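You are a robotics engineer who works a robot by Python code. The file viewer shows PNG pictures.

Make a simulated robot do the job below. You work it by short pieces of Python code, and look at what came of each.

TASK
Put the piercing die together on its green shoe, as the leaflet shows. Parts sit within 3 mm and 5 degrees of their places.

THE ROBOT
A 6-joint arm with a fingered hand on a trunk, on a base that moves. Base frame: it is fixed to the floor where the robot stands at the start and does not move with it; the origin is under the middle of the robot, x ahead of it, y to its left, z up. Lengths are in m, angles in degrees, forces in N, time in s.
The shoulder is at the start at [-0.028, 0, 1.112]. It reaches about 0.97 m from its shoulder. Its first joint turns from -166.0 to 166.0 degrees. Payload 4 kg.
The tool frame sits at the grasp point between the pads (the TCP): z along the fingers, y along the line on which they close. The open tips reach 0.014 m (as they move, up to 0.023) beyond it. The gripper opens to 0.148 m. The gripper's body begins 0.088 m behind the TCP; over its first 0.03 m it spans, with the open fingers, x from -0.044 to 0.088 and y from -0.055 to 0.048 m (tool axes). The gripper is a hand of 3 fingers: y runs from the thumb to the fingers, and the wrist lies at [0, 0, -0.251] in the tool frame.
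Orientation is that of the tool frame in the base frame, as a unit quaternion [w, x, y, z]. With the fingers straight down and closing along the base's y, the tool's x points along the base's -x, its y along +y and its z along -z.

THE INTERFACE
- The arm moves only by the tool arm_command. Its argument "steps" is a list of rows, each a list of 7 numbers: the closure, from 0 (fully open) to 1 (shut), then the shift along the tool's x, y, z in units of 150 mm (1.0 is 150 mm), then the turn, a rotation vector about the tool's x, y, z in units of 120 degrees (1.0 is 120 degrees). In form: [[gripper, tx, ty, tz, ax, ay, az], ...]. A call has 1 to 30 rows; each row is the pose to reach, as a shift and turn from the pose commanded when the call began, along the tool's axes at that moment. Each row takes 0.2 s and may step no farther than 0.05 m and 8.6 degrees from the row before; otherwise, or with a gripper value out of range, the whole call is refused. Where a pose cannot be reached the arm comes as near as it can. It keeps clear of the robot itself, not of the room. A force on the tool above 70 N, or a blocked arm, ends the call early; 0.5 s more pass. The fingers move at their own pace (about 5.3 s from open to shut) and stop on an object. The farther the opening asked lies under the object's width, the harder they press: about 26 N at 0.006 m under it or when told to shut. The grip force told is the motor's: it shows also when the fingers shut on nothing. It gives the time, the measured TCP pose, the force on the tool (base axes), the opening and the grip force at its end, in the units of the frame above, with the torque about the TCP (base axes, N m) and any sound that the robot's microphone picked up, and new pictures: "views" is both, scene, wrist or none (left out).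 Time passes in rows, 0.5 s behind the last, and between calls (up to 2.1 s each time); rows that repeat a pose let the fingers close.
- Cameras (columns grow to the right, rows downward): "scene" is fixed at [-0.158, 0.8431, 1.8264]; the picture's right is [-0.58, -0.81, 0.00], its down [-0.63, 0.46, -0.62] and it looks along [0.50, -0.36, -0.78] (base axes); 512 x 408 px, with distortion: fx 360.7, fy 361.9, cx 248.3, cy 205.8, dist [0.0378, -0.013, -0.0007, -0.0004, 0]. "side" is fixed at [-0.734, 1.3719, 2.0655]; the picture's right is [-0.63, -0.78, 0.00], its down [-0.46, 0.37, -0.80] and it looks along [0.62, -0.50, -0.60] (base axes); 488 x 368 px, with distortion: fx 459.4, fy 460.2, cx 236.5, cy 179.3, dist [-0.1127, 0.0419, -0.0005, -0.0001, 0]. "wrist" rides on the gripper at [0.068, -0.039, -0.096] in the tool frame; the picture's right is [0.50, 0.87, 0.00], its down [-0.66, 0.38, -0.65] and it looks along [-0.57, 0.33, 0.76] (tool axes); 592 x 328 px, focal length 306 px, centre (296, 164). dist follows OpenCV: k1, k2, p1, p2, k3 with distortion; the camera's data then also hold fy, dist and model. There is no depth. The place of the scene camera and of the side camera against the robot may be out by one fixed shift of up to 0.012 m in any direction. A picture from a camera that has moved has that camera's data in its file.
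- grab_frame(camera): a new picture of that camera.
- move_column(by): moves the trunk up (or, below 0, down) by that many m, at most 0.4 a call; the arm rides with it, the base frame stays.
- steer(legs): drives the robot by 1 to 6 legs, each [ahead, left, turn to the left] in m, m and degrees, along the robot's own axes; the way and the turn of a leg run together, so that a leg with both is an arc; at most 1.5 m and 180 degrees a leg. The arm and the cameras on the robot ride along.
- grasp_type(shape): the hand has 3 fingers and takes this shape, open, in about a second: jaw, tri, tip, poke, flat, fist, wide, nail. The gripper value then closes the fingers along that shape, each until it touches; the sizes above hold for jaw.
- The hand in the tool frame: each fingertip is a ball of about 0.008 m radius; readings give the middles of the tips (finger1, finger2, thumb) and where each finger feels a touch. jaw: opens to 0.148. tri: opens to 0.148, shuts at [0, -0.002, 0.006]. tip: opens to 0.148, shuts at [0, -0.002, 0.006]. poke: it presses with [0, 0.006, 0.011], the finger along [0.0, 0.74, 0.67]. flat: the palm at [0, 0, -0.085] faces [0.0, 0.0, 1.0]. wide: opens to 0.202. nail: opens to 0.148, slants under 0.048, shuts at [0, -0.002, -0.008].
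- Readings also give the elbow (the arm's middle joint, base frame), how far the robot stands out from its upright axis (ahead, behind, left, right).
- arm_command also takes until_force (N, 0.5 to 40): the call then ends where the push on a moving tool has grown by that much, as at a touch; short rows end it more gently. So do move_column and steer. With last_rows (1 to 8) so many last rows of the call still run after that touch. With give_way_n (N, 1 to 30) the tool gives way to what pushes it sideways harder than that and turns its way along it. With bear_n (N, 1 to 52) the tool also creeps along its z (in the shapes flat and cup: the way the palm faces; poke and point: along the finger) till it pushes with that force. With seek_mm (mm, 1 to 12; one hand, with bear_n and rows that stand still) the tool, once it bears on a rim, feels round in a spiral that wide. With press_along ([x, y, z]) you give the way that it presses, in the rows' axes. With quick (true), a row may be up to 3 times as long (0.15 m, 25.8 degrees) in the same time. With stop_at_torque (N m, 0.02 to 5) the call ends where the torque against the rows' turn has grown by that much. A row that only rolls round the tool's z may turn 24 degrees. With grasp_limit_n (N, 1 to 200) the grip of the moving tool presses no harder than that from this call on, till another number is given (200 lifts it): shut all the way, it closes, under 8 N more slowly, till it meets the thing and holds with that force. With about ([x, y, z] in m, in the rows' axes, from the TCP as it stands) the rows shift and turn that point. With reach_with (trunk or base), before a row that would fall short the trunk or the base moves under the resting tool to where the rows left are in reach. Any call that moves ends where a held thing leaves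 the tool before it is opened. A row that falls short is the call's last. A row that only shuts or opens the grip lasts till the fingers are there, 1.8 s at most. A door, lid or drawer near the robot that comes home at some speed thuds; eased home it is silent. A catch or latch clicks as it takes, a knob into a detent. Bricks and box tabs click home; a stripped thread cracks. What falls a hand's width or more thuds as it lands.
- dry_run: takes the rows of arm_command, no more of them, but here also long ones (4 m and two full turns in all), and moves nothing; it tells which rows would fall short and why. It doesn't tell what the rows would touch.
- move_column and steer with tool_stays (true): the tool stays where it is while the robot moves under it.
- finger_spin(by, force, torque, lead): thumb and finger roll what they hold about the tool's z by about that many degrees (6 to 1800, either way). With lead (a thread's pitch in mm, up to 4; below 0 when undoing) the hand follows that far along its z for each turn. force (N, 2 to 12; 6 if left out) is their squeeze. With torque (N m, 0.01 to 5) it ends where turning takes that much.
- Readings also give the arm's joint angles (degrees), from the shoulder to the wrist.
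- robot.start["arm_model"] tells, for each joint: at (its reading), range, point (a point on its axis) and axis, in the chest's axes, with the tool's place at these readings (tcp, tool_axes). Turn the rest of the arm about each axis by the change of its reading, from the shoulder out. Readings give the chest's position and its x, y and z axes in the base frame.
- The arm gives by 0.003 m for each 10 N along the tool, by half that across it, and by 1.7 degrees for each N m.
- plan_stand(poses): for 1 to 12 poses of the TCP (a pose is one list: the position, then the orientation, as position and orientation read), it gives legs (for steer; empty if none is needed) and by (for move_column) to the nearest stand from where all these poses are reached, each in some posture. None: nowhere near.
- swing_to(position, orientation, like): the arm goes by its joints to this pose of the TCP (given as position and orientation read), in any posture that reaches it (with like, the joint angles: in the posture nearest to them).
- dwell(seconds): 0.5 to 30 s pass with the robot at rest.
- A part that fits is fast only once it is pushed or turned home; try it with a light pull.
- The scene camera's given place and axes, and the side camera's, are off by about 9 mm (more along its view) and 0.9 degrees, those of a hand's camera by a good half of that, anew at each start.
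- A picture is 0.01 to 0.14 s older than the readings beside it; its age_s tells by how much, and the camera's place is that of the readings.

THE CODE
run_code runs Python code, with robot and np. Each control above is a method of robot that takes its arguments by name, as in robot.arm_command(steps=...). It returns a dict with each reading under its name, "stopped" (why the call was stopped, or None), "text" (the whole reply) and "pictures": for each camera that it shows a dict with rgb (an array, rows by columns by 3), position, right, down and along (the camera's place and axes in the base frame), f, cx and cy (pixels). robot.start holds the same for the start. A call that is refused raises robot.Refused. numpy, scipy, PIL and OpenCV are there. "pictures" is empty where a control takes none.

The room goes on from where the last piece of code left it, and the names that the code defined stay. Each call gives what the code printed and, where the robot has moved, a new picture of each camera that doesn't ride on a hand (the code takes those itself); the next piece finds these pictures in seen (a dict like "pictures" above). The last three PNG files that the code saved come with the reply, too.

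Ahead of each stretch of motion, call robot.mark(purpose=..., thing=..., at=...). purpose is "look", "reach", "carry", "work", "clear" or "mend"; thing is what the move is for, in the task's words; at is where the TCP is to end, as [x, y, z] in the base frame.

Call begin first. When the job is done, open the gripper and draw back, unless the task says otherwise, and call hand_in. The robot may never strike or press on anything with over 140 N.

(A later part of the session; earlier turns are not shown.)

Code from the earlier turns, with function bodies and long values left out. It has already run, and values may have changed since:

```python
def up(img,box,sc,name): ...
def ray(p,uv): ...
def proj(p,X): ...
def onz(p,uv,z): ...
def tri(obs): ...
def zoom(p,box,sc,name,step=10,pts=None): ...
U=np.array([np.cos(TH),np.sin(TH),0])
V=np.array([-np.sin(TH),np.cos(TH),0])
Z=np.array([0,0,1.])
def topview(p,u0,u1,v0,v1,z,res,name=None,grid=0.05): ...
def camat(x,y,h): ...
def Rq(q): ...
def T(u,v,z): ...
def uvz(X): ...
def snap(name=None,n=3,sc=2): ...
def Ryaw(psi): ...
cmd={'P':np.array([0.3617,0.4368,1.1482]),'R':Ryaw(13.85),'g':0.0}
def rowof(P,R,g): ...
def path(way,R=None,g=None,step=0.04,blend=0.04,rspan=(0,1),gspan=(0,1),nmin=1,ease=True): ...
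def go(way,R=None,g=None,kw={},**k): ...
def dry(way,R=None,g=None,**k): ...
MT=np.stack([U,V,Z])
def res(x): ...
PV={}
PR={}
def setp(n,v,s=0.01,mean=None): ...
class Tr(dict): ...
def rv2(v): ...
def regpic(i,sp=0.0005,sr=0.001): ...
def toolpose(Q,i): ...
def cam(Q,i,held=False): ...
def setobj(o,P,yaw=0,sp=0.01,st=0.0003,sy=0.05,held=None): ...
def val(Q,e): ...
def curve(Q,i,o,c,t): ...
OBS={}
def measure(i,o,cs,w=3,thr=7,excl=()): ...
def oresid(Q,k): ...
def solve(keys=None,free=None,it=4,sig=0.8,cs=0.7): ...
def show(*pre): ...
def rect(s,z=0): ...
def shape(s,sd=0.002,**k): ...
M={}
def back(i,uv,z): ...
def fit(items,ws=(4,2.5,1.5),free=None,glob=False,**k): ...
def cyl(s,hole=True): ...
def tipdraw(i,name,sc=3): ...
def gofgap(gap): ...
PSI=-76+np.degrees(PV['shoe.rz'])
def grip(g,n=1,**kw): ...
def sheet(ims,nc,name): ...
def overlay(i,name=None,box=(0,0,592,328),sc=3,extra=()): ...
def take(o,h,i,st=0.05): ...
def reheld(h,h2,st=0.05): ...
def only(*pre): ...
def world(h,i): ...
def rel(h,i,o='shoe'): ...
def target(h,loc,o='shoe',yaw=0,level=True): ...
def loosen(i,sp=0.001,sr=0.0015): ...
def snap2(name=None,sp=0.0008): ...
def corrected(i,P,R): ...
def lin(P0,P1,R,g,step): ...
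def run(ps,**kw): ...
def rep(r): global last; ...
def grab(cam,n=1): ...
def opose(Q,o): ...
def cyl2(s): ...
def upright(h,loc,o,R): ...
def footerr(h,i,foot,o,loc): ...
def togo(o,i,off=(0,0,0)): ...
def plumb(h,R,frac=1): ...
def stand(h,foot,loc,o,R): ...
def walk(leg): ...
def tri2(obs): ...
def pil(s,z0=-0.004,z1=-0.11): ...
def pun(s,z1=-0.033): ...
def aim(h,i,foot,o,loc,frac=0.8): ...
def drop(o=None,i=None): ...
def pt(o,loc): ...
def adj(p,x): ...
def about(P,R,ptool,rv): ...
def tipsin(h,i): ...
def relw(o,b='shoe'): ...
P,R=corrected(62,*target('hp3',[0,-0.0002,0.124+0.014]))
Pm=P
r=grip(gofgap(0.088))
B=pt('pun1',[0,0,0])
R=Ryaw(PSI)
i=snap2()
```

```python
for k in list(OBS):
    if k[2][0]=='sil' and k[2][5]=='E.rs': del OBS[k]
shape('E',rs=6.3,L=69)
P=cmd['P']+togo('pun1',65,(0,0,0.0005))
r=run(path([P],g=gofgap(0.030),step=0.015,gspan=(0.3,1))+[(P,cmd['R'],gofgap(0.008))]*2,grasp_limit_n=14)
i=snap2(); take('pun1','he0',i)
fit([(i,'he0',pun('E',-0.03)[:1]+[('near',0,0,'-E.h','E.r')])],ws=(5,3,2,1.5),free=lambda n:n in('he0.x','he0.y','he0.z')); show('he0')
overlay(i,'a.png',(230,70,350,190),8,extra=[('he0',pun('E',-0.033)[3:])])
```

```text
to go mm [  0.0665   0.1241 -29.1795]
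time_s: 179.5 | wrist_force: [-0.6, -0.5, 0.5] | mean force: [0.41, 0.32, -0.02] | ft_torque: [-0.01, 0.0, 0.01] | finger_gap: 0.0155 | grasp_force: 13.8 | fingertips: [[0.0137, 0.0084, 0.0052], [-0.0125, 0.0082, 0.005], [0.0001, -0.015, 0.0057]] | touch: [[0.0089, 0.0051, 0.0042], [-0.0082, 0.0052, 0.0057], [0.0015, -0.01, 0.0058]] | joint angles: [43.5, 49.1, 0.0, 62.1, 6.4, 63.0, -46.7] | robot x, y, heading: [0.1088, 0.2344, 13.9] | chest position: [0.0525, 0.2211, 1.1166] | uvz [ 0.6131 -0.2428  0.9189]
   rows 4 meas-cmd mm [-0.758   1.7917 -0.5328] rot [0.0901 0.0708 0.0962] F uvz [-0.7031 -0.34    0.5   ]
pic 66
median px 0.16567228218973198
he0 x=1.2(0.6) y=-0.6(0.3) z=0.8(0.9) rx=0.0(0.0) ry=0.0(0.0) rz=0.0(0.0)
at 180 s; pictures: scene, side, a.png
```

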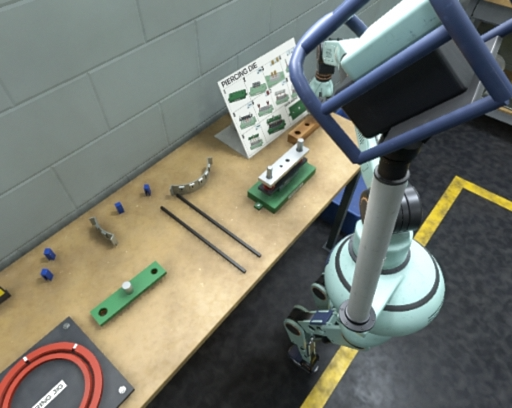

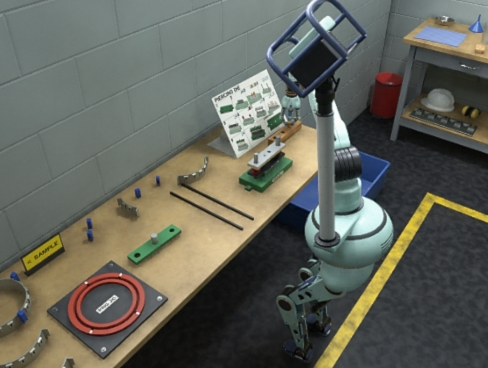

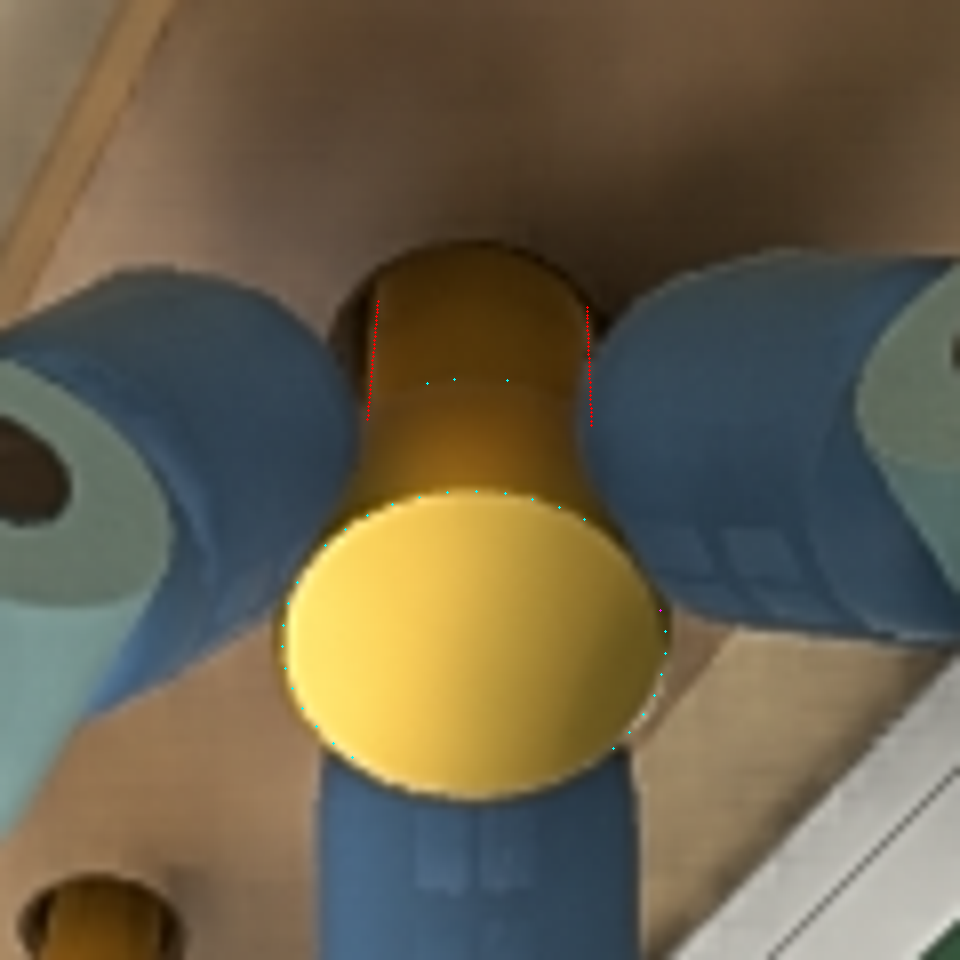

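```python
P=stand('he0',[0,0,-0.069],[0,PV['P.v1'],0],'pp3',cmd['R'])+T(0.0005,-0.0003,0)
robot.mark(purpose='carry',thing='thick punch',at=list(P-0.055*Z))
go([cmd['P']+0.08*Z,T(0.585,0.045,1.06),P+0.035*Z,P+0.009*Z],step=0.04,blend=0.03)
i=snap2(); reheld('he0','he1')
overlay(i,'a.png',extra=[('pp3',M['pp']),('shoe',rect('S'))])
overlay(i,'b.png',(240,40,340,180),8,extra=[('he1',pun('E',-0.069)+[('near',0,0,'-E.L','E.rs')])])
```

```text
time_s: 183.2 | wrist_force: [-0.3, 0.0, -1.2] | ft_torque: [0.01, -0.01, 0.0] | finger_gap: 0.0156 | grasp_force: 13.6 | fingertips: [[0.0137, 0.0084, 0.0052], [-0.0125, 0.0082, 0.005], [0.0001, -0.015, 0.0057]] | touch: [[0.0084, 0.0053, 0.0052], [-0.008, 0.0051, 0.0059], [0.0015, -0.0098, 0.0059]] | joint angles: [17.1, 2.0, 0.0, 118.8, 3.2, 51.3, -19.5] | robot x, y, heading: [0.1088, 0.2344, 13.9] | chest position: [0.0524, 0.2212, 1.1166] | uvz [0.5154 0.093  1.0356]
   rows 16 meas-cmd mm [ 1.1184  1.2602 -3.0236] rot [0.1095 0.2317 0.0962] F uvz [-0.2911  0.0726 -1.2   ]
pic 67
at 183 s; pictures: scene, side, a.png, b.png
```

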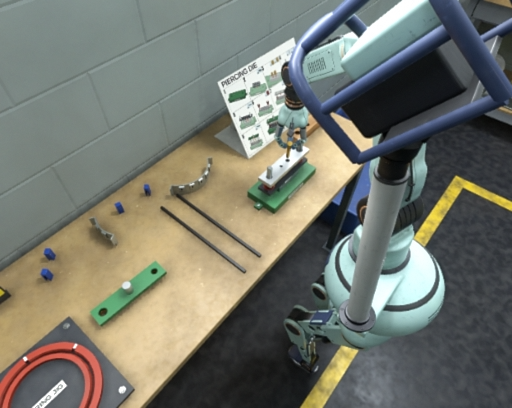

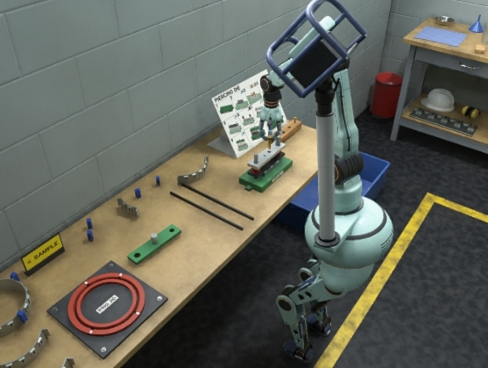

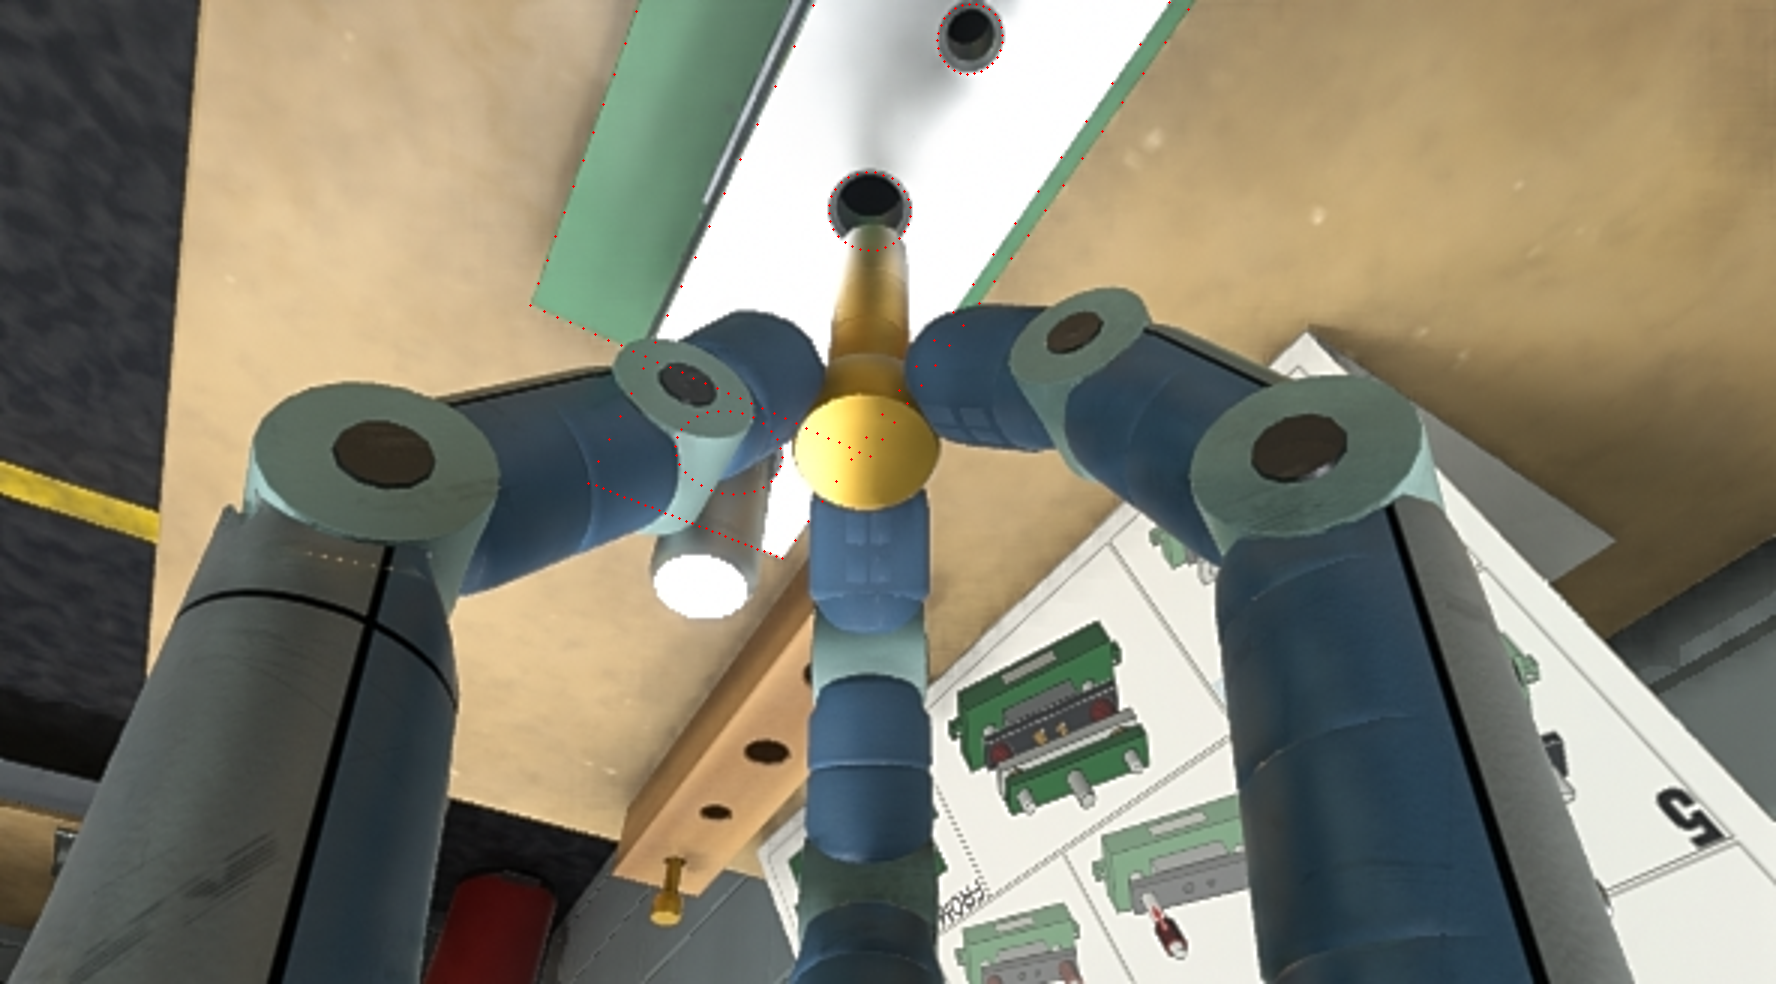

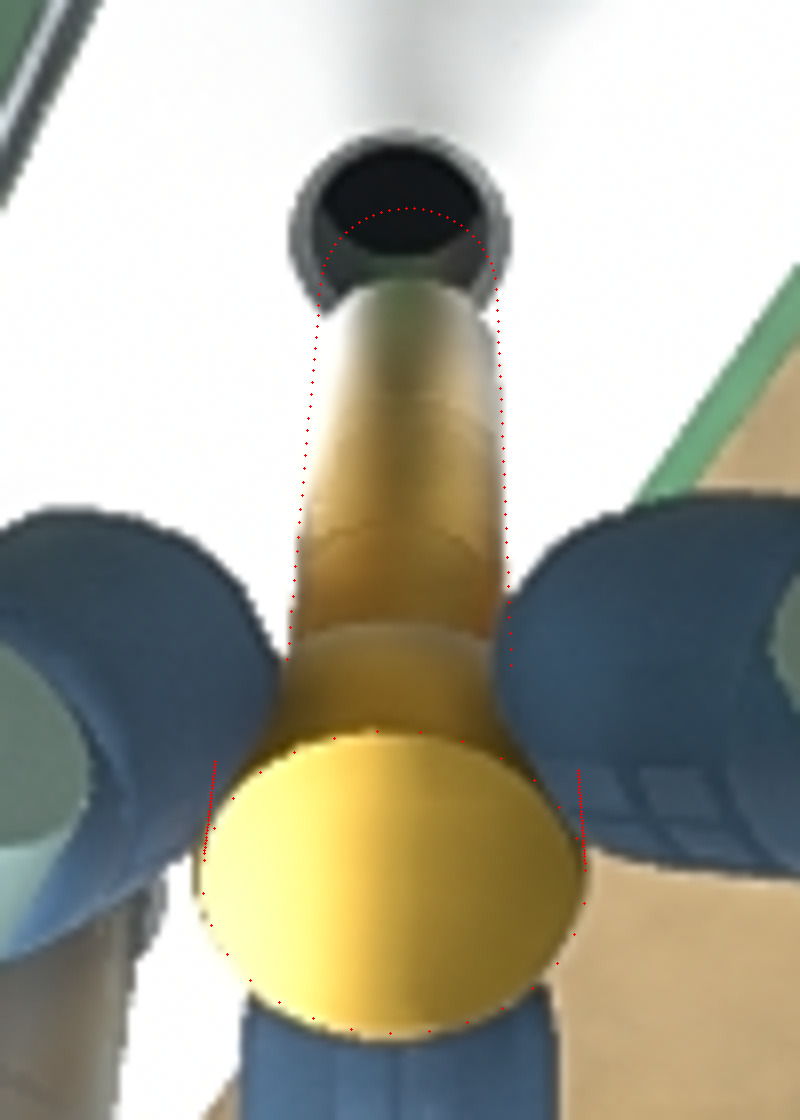

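```python
shape('E',L=58,sd=0.005)
fit([(67,'pp3',[M['pp'][k] for k in(0,1,6,7)]),(67,'shoe',rect('S'))],ws=(2,1.5),free=only('c67'),excl=[(275,73,310,110),(200,100,400,328)])
fit([(67,'he1',pun('E')[:1])],ws=(2,1.5),free=lambda n:n in('he1.x','he1.y','he1.z'))
fit([(67,'he1',[('near',0,0,'-E.L','E.rs')])],ws=(2,1.5),free=lambda n:n=='E.L'); show('E','he1'); rel('he1',67,'pp3')
d=footerr('he1',67,[0,0,-PV['E.L']],'pp3',[0,PV['P.v1'],0]); P=cmd['P']+d; Pm=P
r=run([(P+0.011*Z,cmd['R'],cmd['g'])]+lin(P+0.011*Z,P-0.048*Z-0.0003*U,cmd['R'],cmd['g'],0.004),until_force=4)
print('depth',Pm[2]-r['position'][2])
i=snap2(); reheld('he1','he2')
fit([(i,'he2',pun('E')[:1])],ws=(4,2,1.5),free=lambda n:n in('he2.x','he2.y','he2.z'))
fit([(i,'pp3',[M['pp'][k] for k in(0,1,7)]),(i,'shoe',[rect('S')[1]])],ws=(3,2,1.5),free=only(f'c{i}'),excl=[(150,90,400,328)]); rel('he2',i,'pp3')
overlay(i,'a.png')
```

```text
median px 0.1845480788766215
median px 0.173521962057538
median px 0.20735511433031314
E r=9.6(0.1) rt=9.6(0.1) h=10.0(0.0) rs=6.3(0.2) L=57.5(0.4)
he1 x=1.4(0.5) y=-0.9(0.3) z=0.3(0.8) rx=0.0(0.0) ry=0.0(0.0) rz=0.0(0.0)
he1 rel pp3 mm [  0.6514 -16.5114  76.5233] deg [ 0.2468  0.0269 -0.2137]
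to go mm [ -0.6235   0.1301 -19.0114]
time_s: 187.1 | wrist_force: [0.0, 0.5, 0.2] | ft_torque: [-0.01, 0.04, 0.0] | finger_gap: 0.0159 | grasp_force: 14.3 | fingertips: [[0.0134, 0.0082, 0.005], [-0.0137, 0.0071, 0.0048], [0.0001, -0.015, 0.0057]] | touch: [[0.0091, 0.0049, 0.0047], [-0.0084, 0.0051, 0.0059], [0.0006, -0.0103, 0.0065]] | joint angles: [16.7, 7.8, 0.0, 123.0, 3.7, 41.4, -19.9] | robot x, y, heading: [0.1088, 0.2344, 13.9] | chest position: [0.0524, 0.2212, 1.1166] | stopped in row 16: the force on the tool changed by as much as was asked; the commanded pose now lies on the row's line, as far along as the tool got | uvz [0.5134 0.0919 0.9761]
   rows 16 meas-cmd mm [ 0.0067  0.0858 -0.    ] rot [0.1095 0.2317 0.0962] F uvz [0.121  0.4851 0.2   ]
depth 0.043512196608716636
pic 68
median px 0.12165270502043476
median px 0.19576459263913487
he2 rel pp3 mm [ -0.4365 -17.8929  16.4981] deg [ 0.2562 -0.0882 -0.2359]
at 187 s; pictures: scene, side, a.png
```

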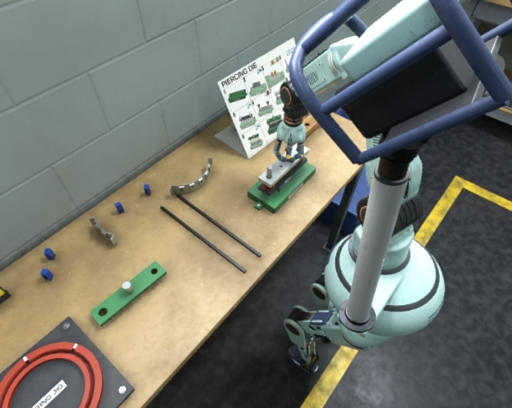

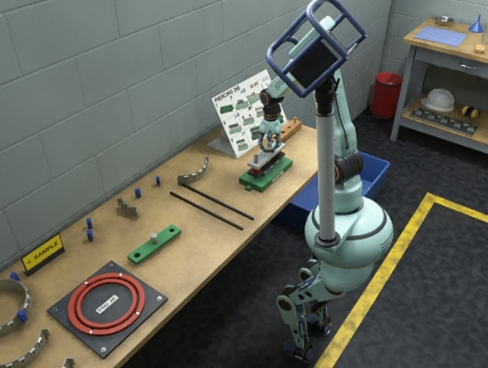

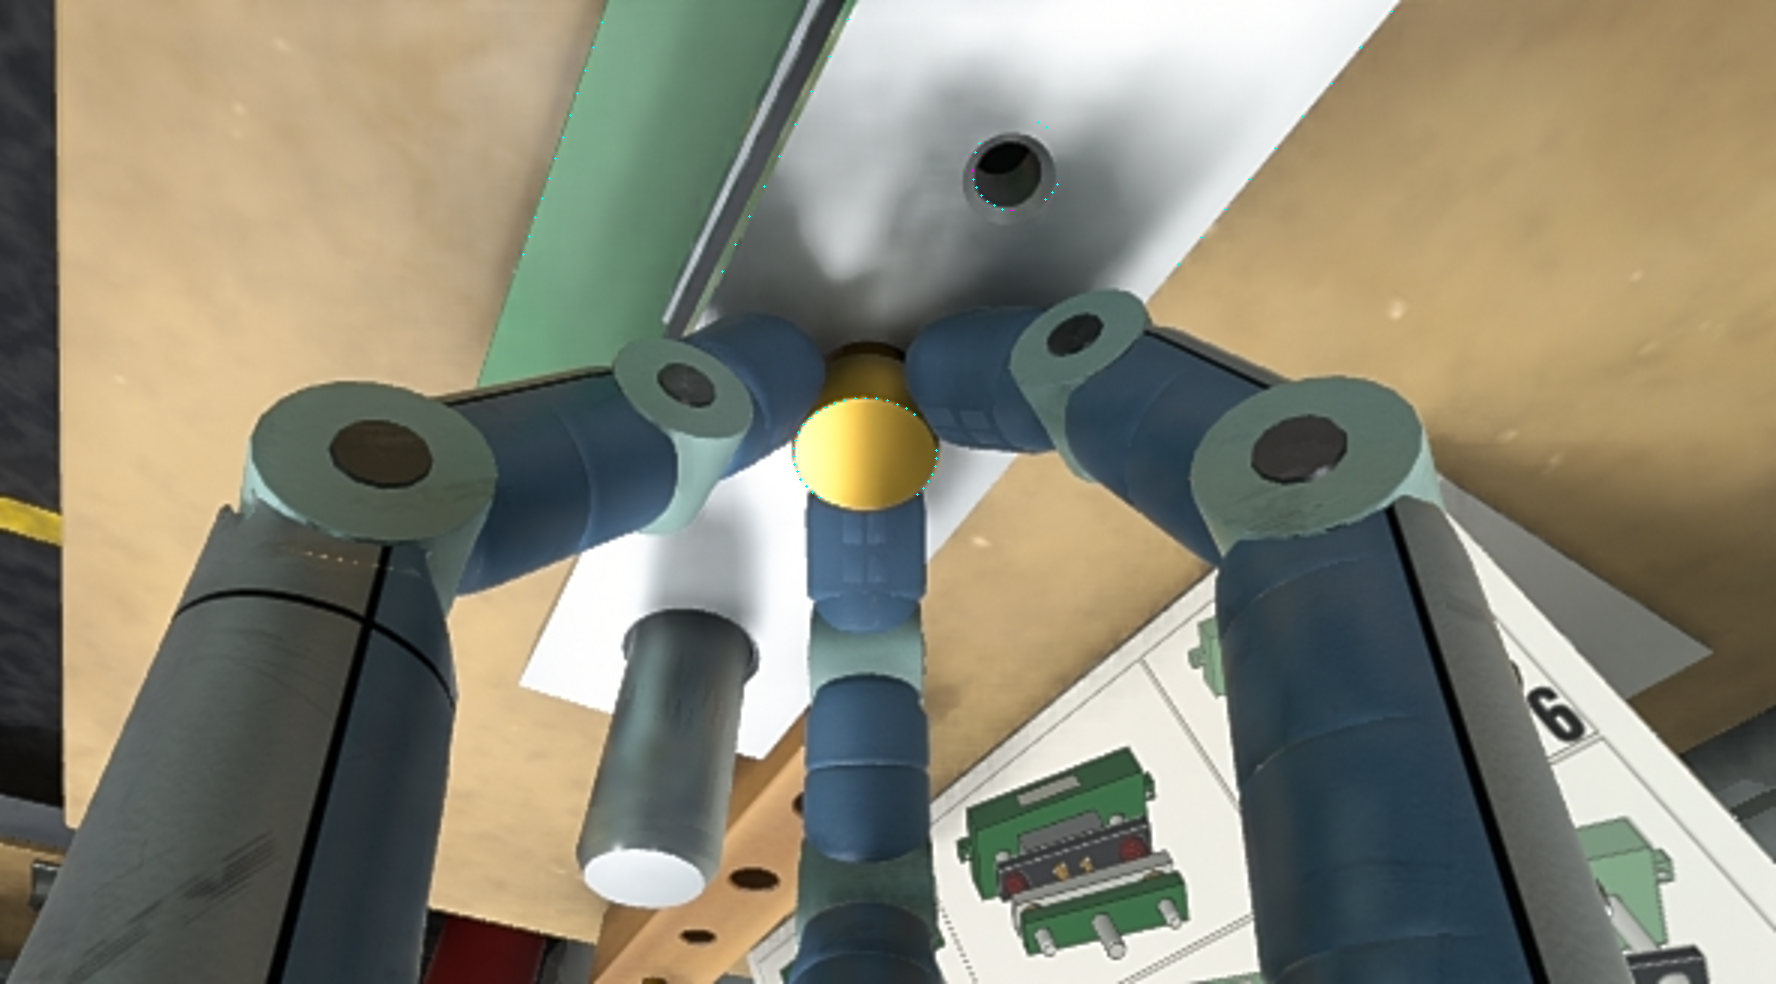

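```python
drop(i=68)
robot.mark(purpose='clear',thing='thick punch',at=list(cmd['P']+0.06*Z))
r=grip(gofgap(0.033))
i=snap2(); loosen(i,0.0015)
def fitpp(i,holes,excl):
    fit([(i,'pp3',[M['pp'][k] for k in(0,3)]+holes),(i,'shoe',[rect('S')[1]])],ws=(4,3,2,1.5),free=only(f'c{i}'),excl=excl,thr=10); show(f'c{i}')
fitpp(i,[M['pp'][7]],[(140,92,420,170),(200,200,250,328)])
setobj('pun1s',MT@pt('pp3',[0,'P.v1',0.010]),sp=0.003); PR['pun1s.x']=(PV['pun1s.x'],0.0003); PR['pun1s.y']=(PV['pun1s.y'],0.0003)
fit([(i,'pun1s',pun('E')[:1])],ws=(6,3,1.5),free=only('pun1s')); relw('pun1s','pp3')
overlay(i,'a.png',extra=[('pun1s',[('near',0,0,'-E.h','E.r')])])
print(robot.dry_run(steps=[rowof(pt('pun2',[0,0,0.1]),Ryaw(PSI),0.7),rowof(pt('pun2',[0,0,0]),Ryaw(PSI),0.7)])['text'])
```

```text
time_s: 188.4 | wrist_force: [-0.5, 0.0, 0.2] | mean force: [-0.16, 0.3, 0.78] | ft_torque: [0.0, 0.01, 0.01] | finger_gap: 0.0342 | grasp_force: 0.1 | fingertips: [[0.0215, 0.0118, 0.0056], [-0.0213, 0.0118, 0.0047], [-0.0001, -0.0245, 0.0059]] | touch: [-, [-0.0177, 0.014, 0.0147], -] | joint angles: [16.7, 7.8, 0.0, 123.0, 3.7, 41.4, -19.9] | robot x, y, heading: [0.1088, 0.2344, 13.9] | chest position: [0.0524, 0.2212, 1.1166] | uvz [0.5134 0.0918 0.9761]
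   rows 1 meas-cmd mm [-0.0175 -0.0112 -0.    ] rot [0.0901 0.0708 0.0962] F uvz [-0.4851  0.121   0.2   ]
pic 69
median px 0.12647283160482217
c69 x=-0.1(0.1) rx=-0.5(1.3) y=1.1(0.1) ry=0.4(1.3) z=0.3(0.2) rz=0.2(1.1)
median px 0.19897303461207144
pun1s rel pp3 [ -0.0646 -16.1779  10.0082] [ 0.1538  0.0063 -0.2567]
every row is in reach
fingertips at the last pose, as now bent (base frame): [[0.674, -0.119, 0.914], [0.685, -0.159, 0.914], [0.644, -0.148, 0.913]]
at 188 s; pictures: scene, side, a.png
```

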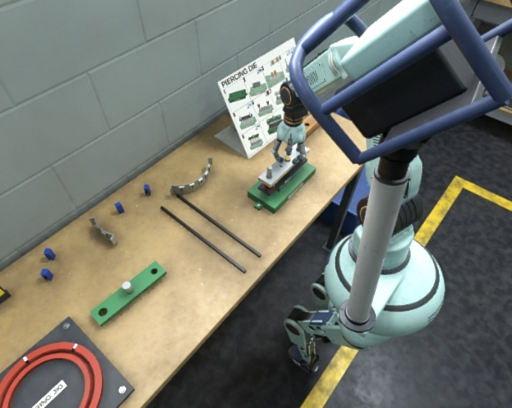

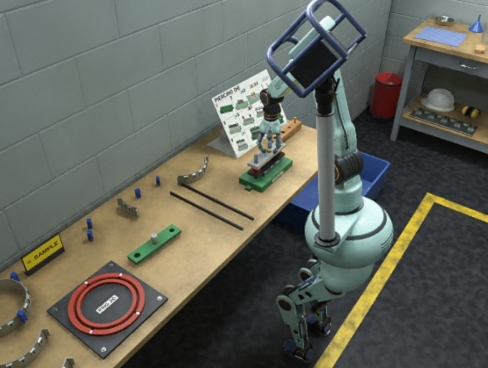

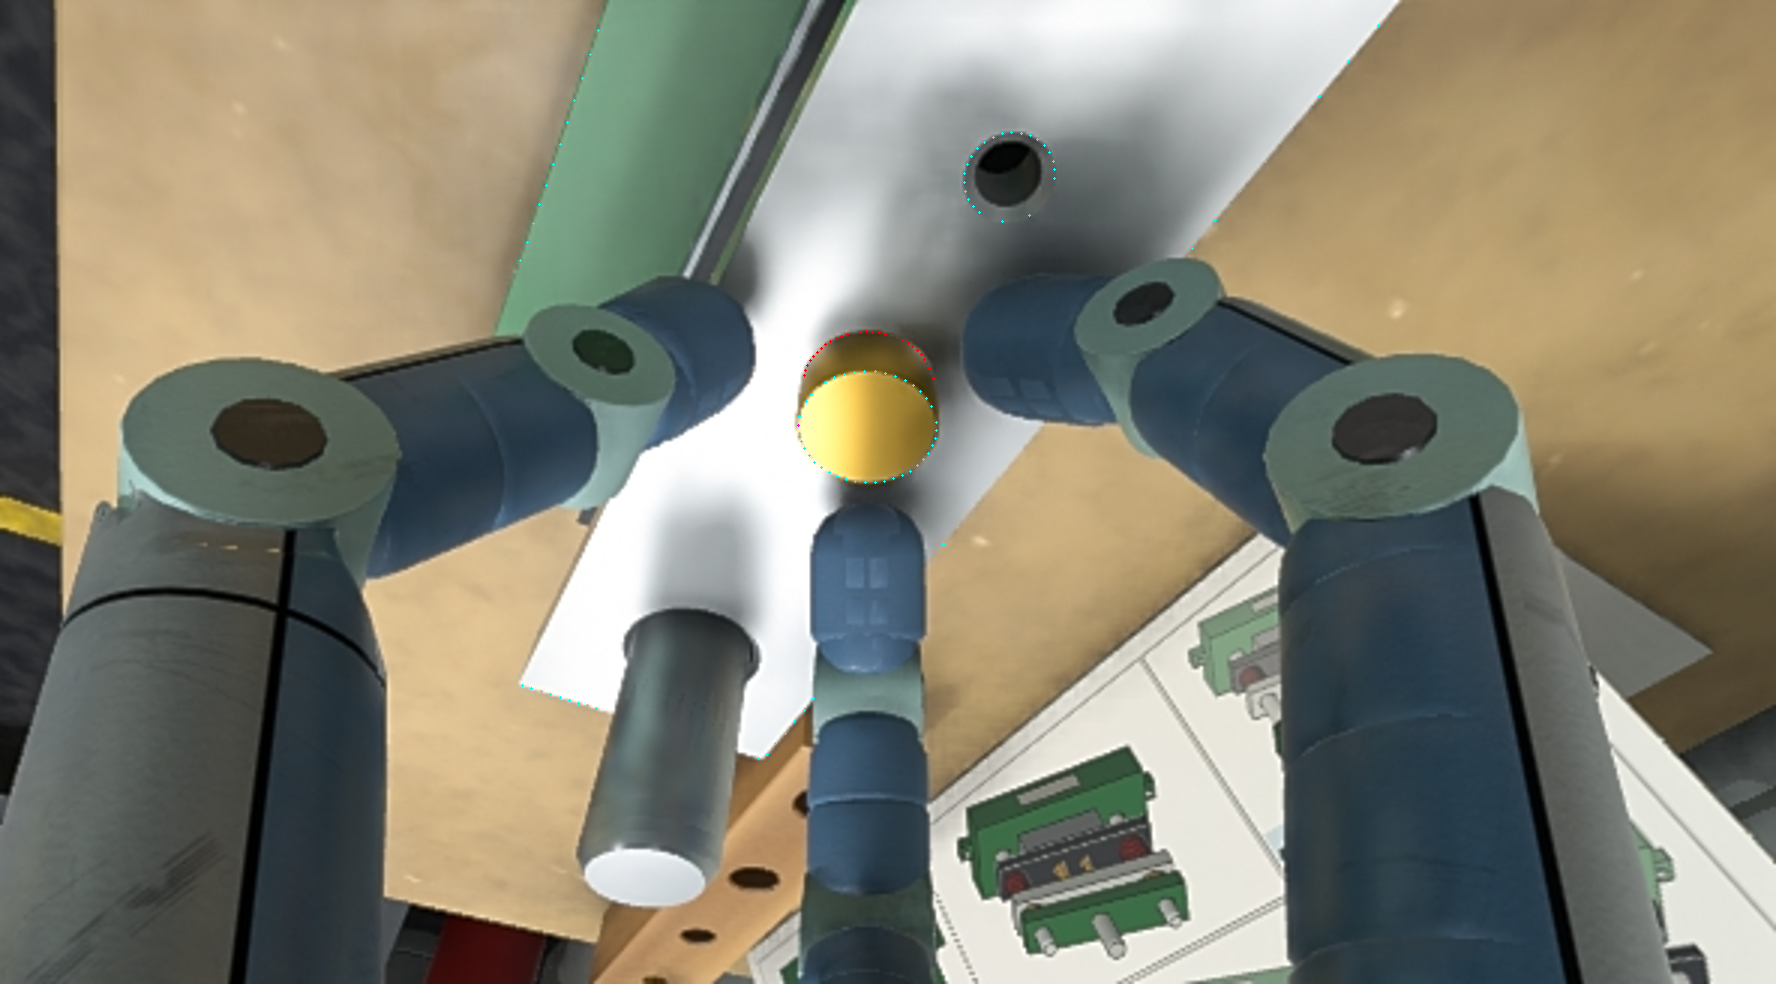

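```python
B=pt('pun2',[0,0,0]); R=Ryaw(PSI)
robot.mark(purpose='reach',thing='thin punch',at=list(B))
go([cmd['P']+0.075*Z,T(0.575,-0.06,1.055),B+0.085*Z,B+0.03*Z],R,step=0.042,blend=0.03)
i=snap2()
fit([(i,'pun2',pun('D')[:1])],ws=(5,3,1.5),free=only(f'c{i}')); d=togo('pun2',i,(0,-0.0005,0.0005)); show(f'c{i}')
overlay(i,'a.png',extra=[('pun2',[('near',0,0,'-D.h','D.r')]+pun('D')[3:])])
```

```text
time_s: 192.2 | wrist_force: [-0.5, -0.6, -0.8] | ft_torque: [0.01, -0.02, -0.03] | finger_gap: 0.0338 | grasp_force: 0.1 | fingertips: [[0.0215, 0.0118, 0.0056], [-0.0213, 0.0118, 0.0047], [-0.0004, -0.0237, 0.0062]] | joint angles: [47.3, 56.7, 0.0, 42.4, 6.3, 75.5, -49.1] | robot x, y, heading: [0.1088, 0.2344, 13.9] | chest position: [0.0525, 0.2212, 1.1166] | uvz [ 0.6134 -0.2996  0.9488]
   rows 17 meas-cmd mm [-0.4985  0.2718  0.2514] rot [0.0901 0.0708 0.0962] F uvz [-0.6303 -0.4612 -0.8   ]
pic 70
median px 0.5502616024379652
to go mm [  0.9129   0.3643 -30.7048]
c70 x=-0.5(0.2) rx=-0.1(1.3) y=-0.5(0.4) ry=-0.0(1.3) z=0.8(0.6) rz=0.0(1.3)
at 192 s; pictures: scene, side, a.png
```

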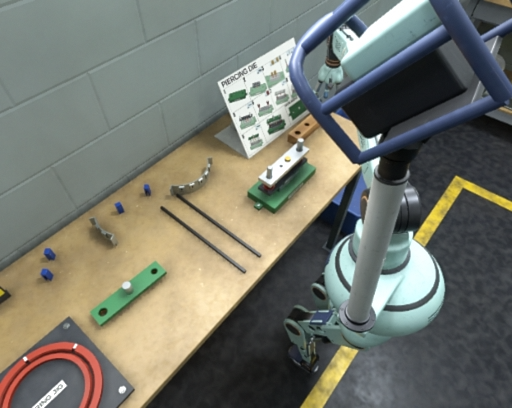

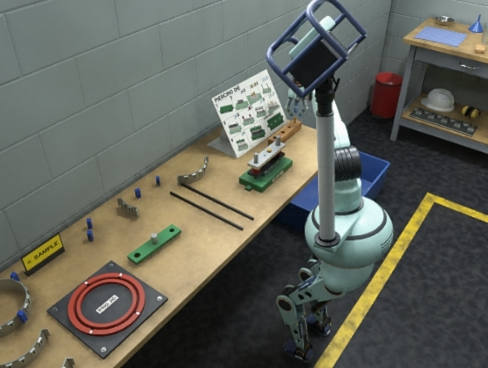

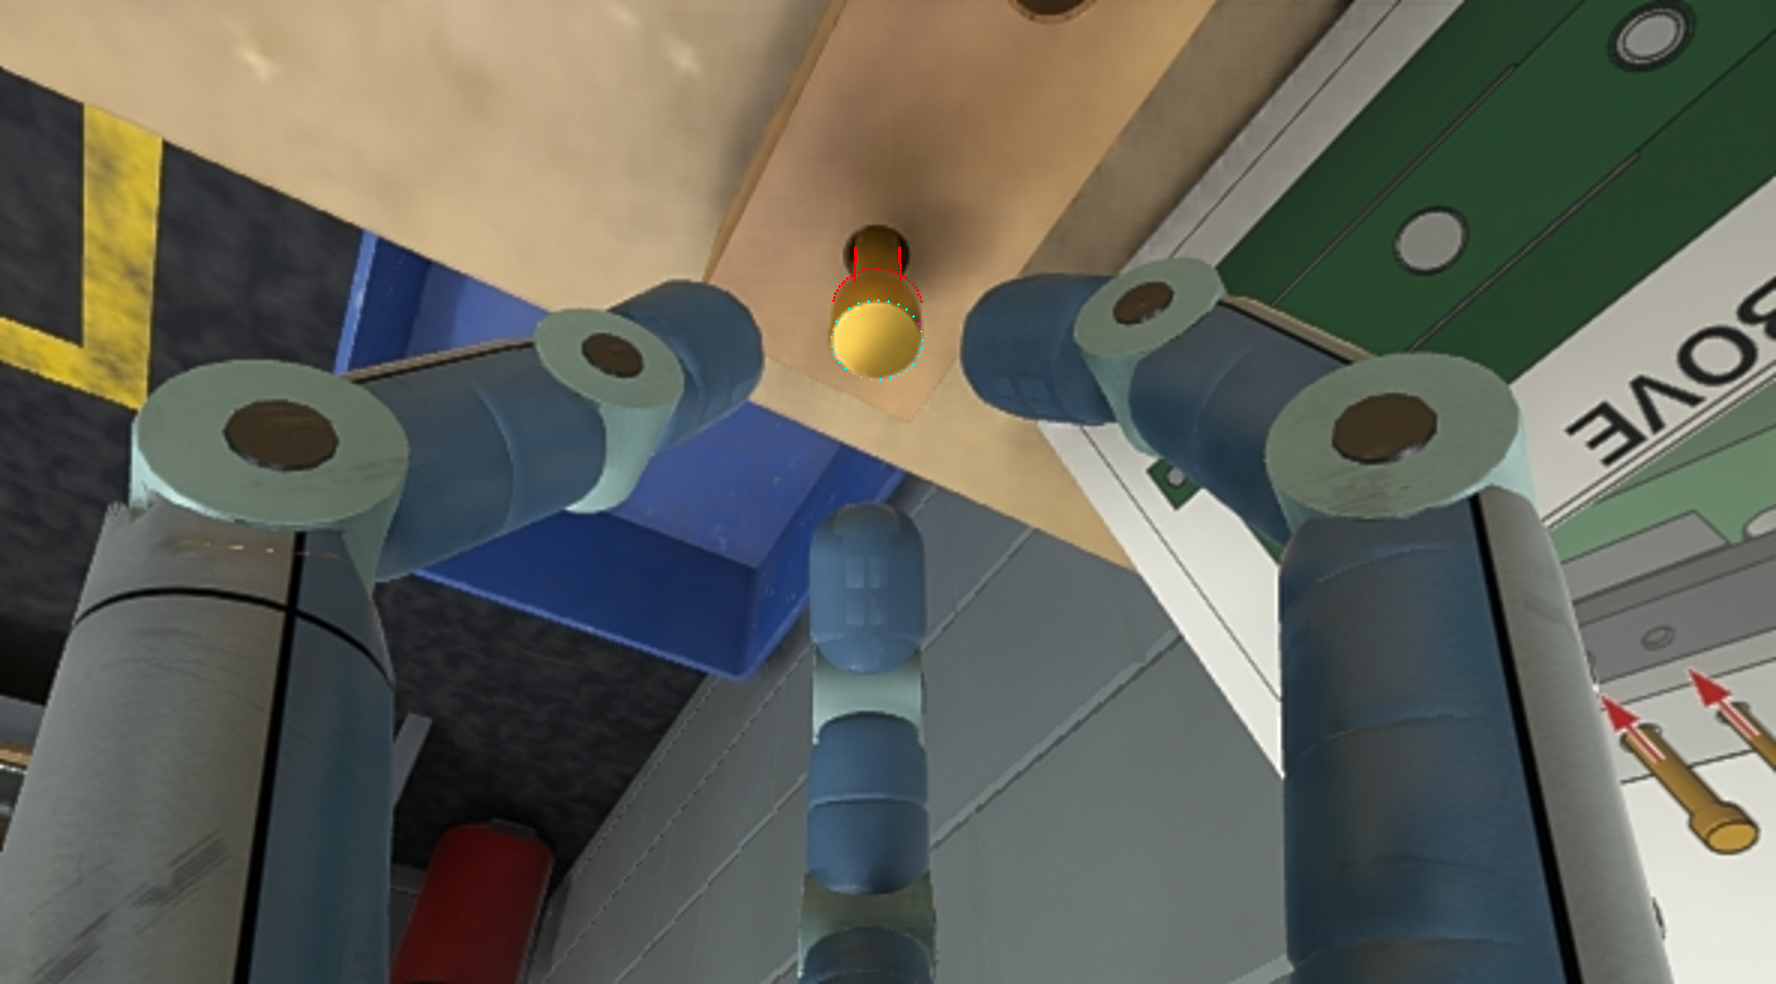

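```python
shape('D',rt=7.05,r=7.2,rs=4.0,L=57.5)
P=cmd['P']+T(0.0005,0.0,-0.0296)
r=run(path([P],g=gofgap(0.026),step=0.015,gspan=(0.3,1))+[(P,cmd['R'],gofgap(0.003))]*2,grasp_limit_n=12)
i=snap2(); take('pun2','hd0',i)
xyz=lambda h:(lambda n:n in(h+'.x',h+'.y',h+'.z'))
fit([(i,'hd0',pun('D')[:1])],ws=(5,3,2,1.5),free=xyz('hd0')); show('hd0')
overlay(i,'c.png',(230,70,350,190),6,extra=[('hd0',pun('D',-0.033)[3:])])
assert r['grasp_force']>7 and np.linalg.norm(opose(PV,'hd0')[0])<0.004
P=pt('pp3',[0,'P.v2',0.0585])+T(0.0,-0.0006,0)
robot.mark(purpose='carry',thing='thin punch',at=list(P-0.043*Z))
go([cmd['P']+0.08*Z,T(0.59,0.05,1.06),P+0.043*Z,P+0.018*Z],step=0.04,blend=0.03)
i=snap2(); reheld('hd0','hd1')
fit([(i,'hd1',pun('D')[:1])],ws=(3,2,1.5),free=xyz('hd1')); show('hd1')
overlay(i,'a.png',extra=[('pp3',M['pp']),('shoe',rect('S'))])
overlay(i,'b.png',(240,40,340,180),8,extra=[('hd1',pun('D',-0.0575)+[('near',0,0,'-D.L','D.rs')])])
```

```text
time_s: 194.3 | wrist_force: [-0.4, 0.9, -0.1] | mean force: [0.41, 0.31, 0.19] | ft_torque: [0.04, 0.0, -0.05] | finger_gap: 0.0111 | grasp_force: 11.5 | fingertips: [[0.0108, 0.0059, 0.0044], [-0.0109, 0.0079, 0.0054], [0.0, -0.0121, 0.006]] | touch: [[0.0071, 0.0032, 0.0046], [-0.0071, 0.004, 0.0053], [-0.0005, -0.0074, 0.0061]] | joint angles: [47.0, 58.3, 0.0, 44.2, 6.4, 72.0, -49.2] | robot x, y, heading: [0.1088, 0.2344, 13.9] | chest position: [0.0524, 0.2212, 1.1166] | uvz [ 0.6126 -0.3001  0.9194]
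   rows 4 meas-cmd mm [-1.847  -0.2381  0.4514] rot [0.0901 0.0708 0.0962] F uvz [-0.1704  0.97   -0.1   ]
pic 71
median px 0.22254451779431272
hd0 x=-0.1(1.1) y=0.0(0.5) z=0.7(1.6) rx=0.0(0.0) ry=0.0(0.0) rz=0.0(0.0)
time_s: 198.6 | wrist_force: [-0.1, 0.9, -0.3] | ft_torque: [-0.01, 0.03, 0.02] | finger_gap: 0.0111 | grasp_force: 12.2 | fingertips: [[0.0108, 0.0059, 0.0044], [-0.0109, 0.0079, 0.0054], [0.0, -0.0121, 0.006]] | touch: [[0.0071, 0.0035, 0.0051], [-0.0073, 0.0043, 0.0049], [-0.0001, -0.0072, 0.0059]] | joint angles: [11.4, 0.5, 0.0, 120.6, 2.2, 50.8, -13.1] | robot x, y, heading: [0.1088, 0.2344, 13.9] | chest position: [0.0524, 0.2212, 1.1166] | uvz [0.5134 0.13   1.038 ]
   rows 19 meas-cmd mm [0.1002 1.0052 1.8014] rot [0.0901 0.0708 0.0962] F uvz [ 0.1207  0.8975 -0.3   ]
pic 72
median px 0.20588329309780584
hd1 x=1.9(1.0) y=-1.0(0.5) z=-2.2(1.4) rx=0.0(0.0) ry=0.0(0.0) rz=0.0(0.0)
at 199 s; pictures: scene, side, c.png, a.png, b.png
```

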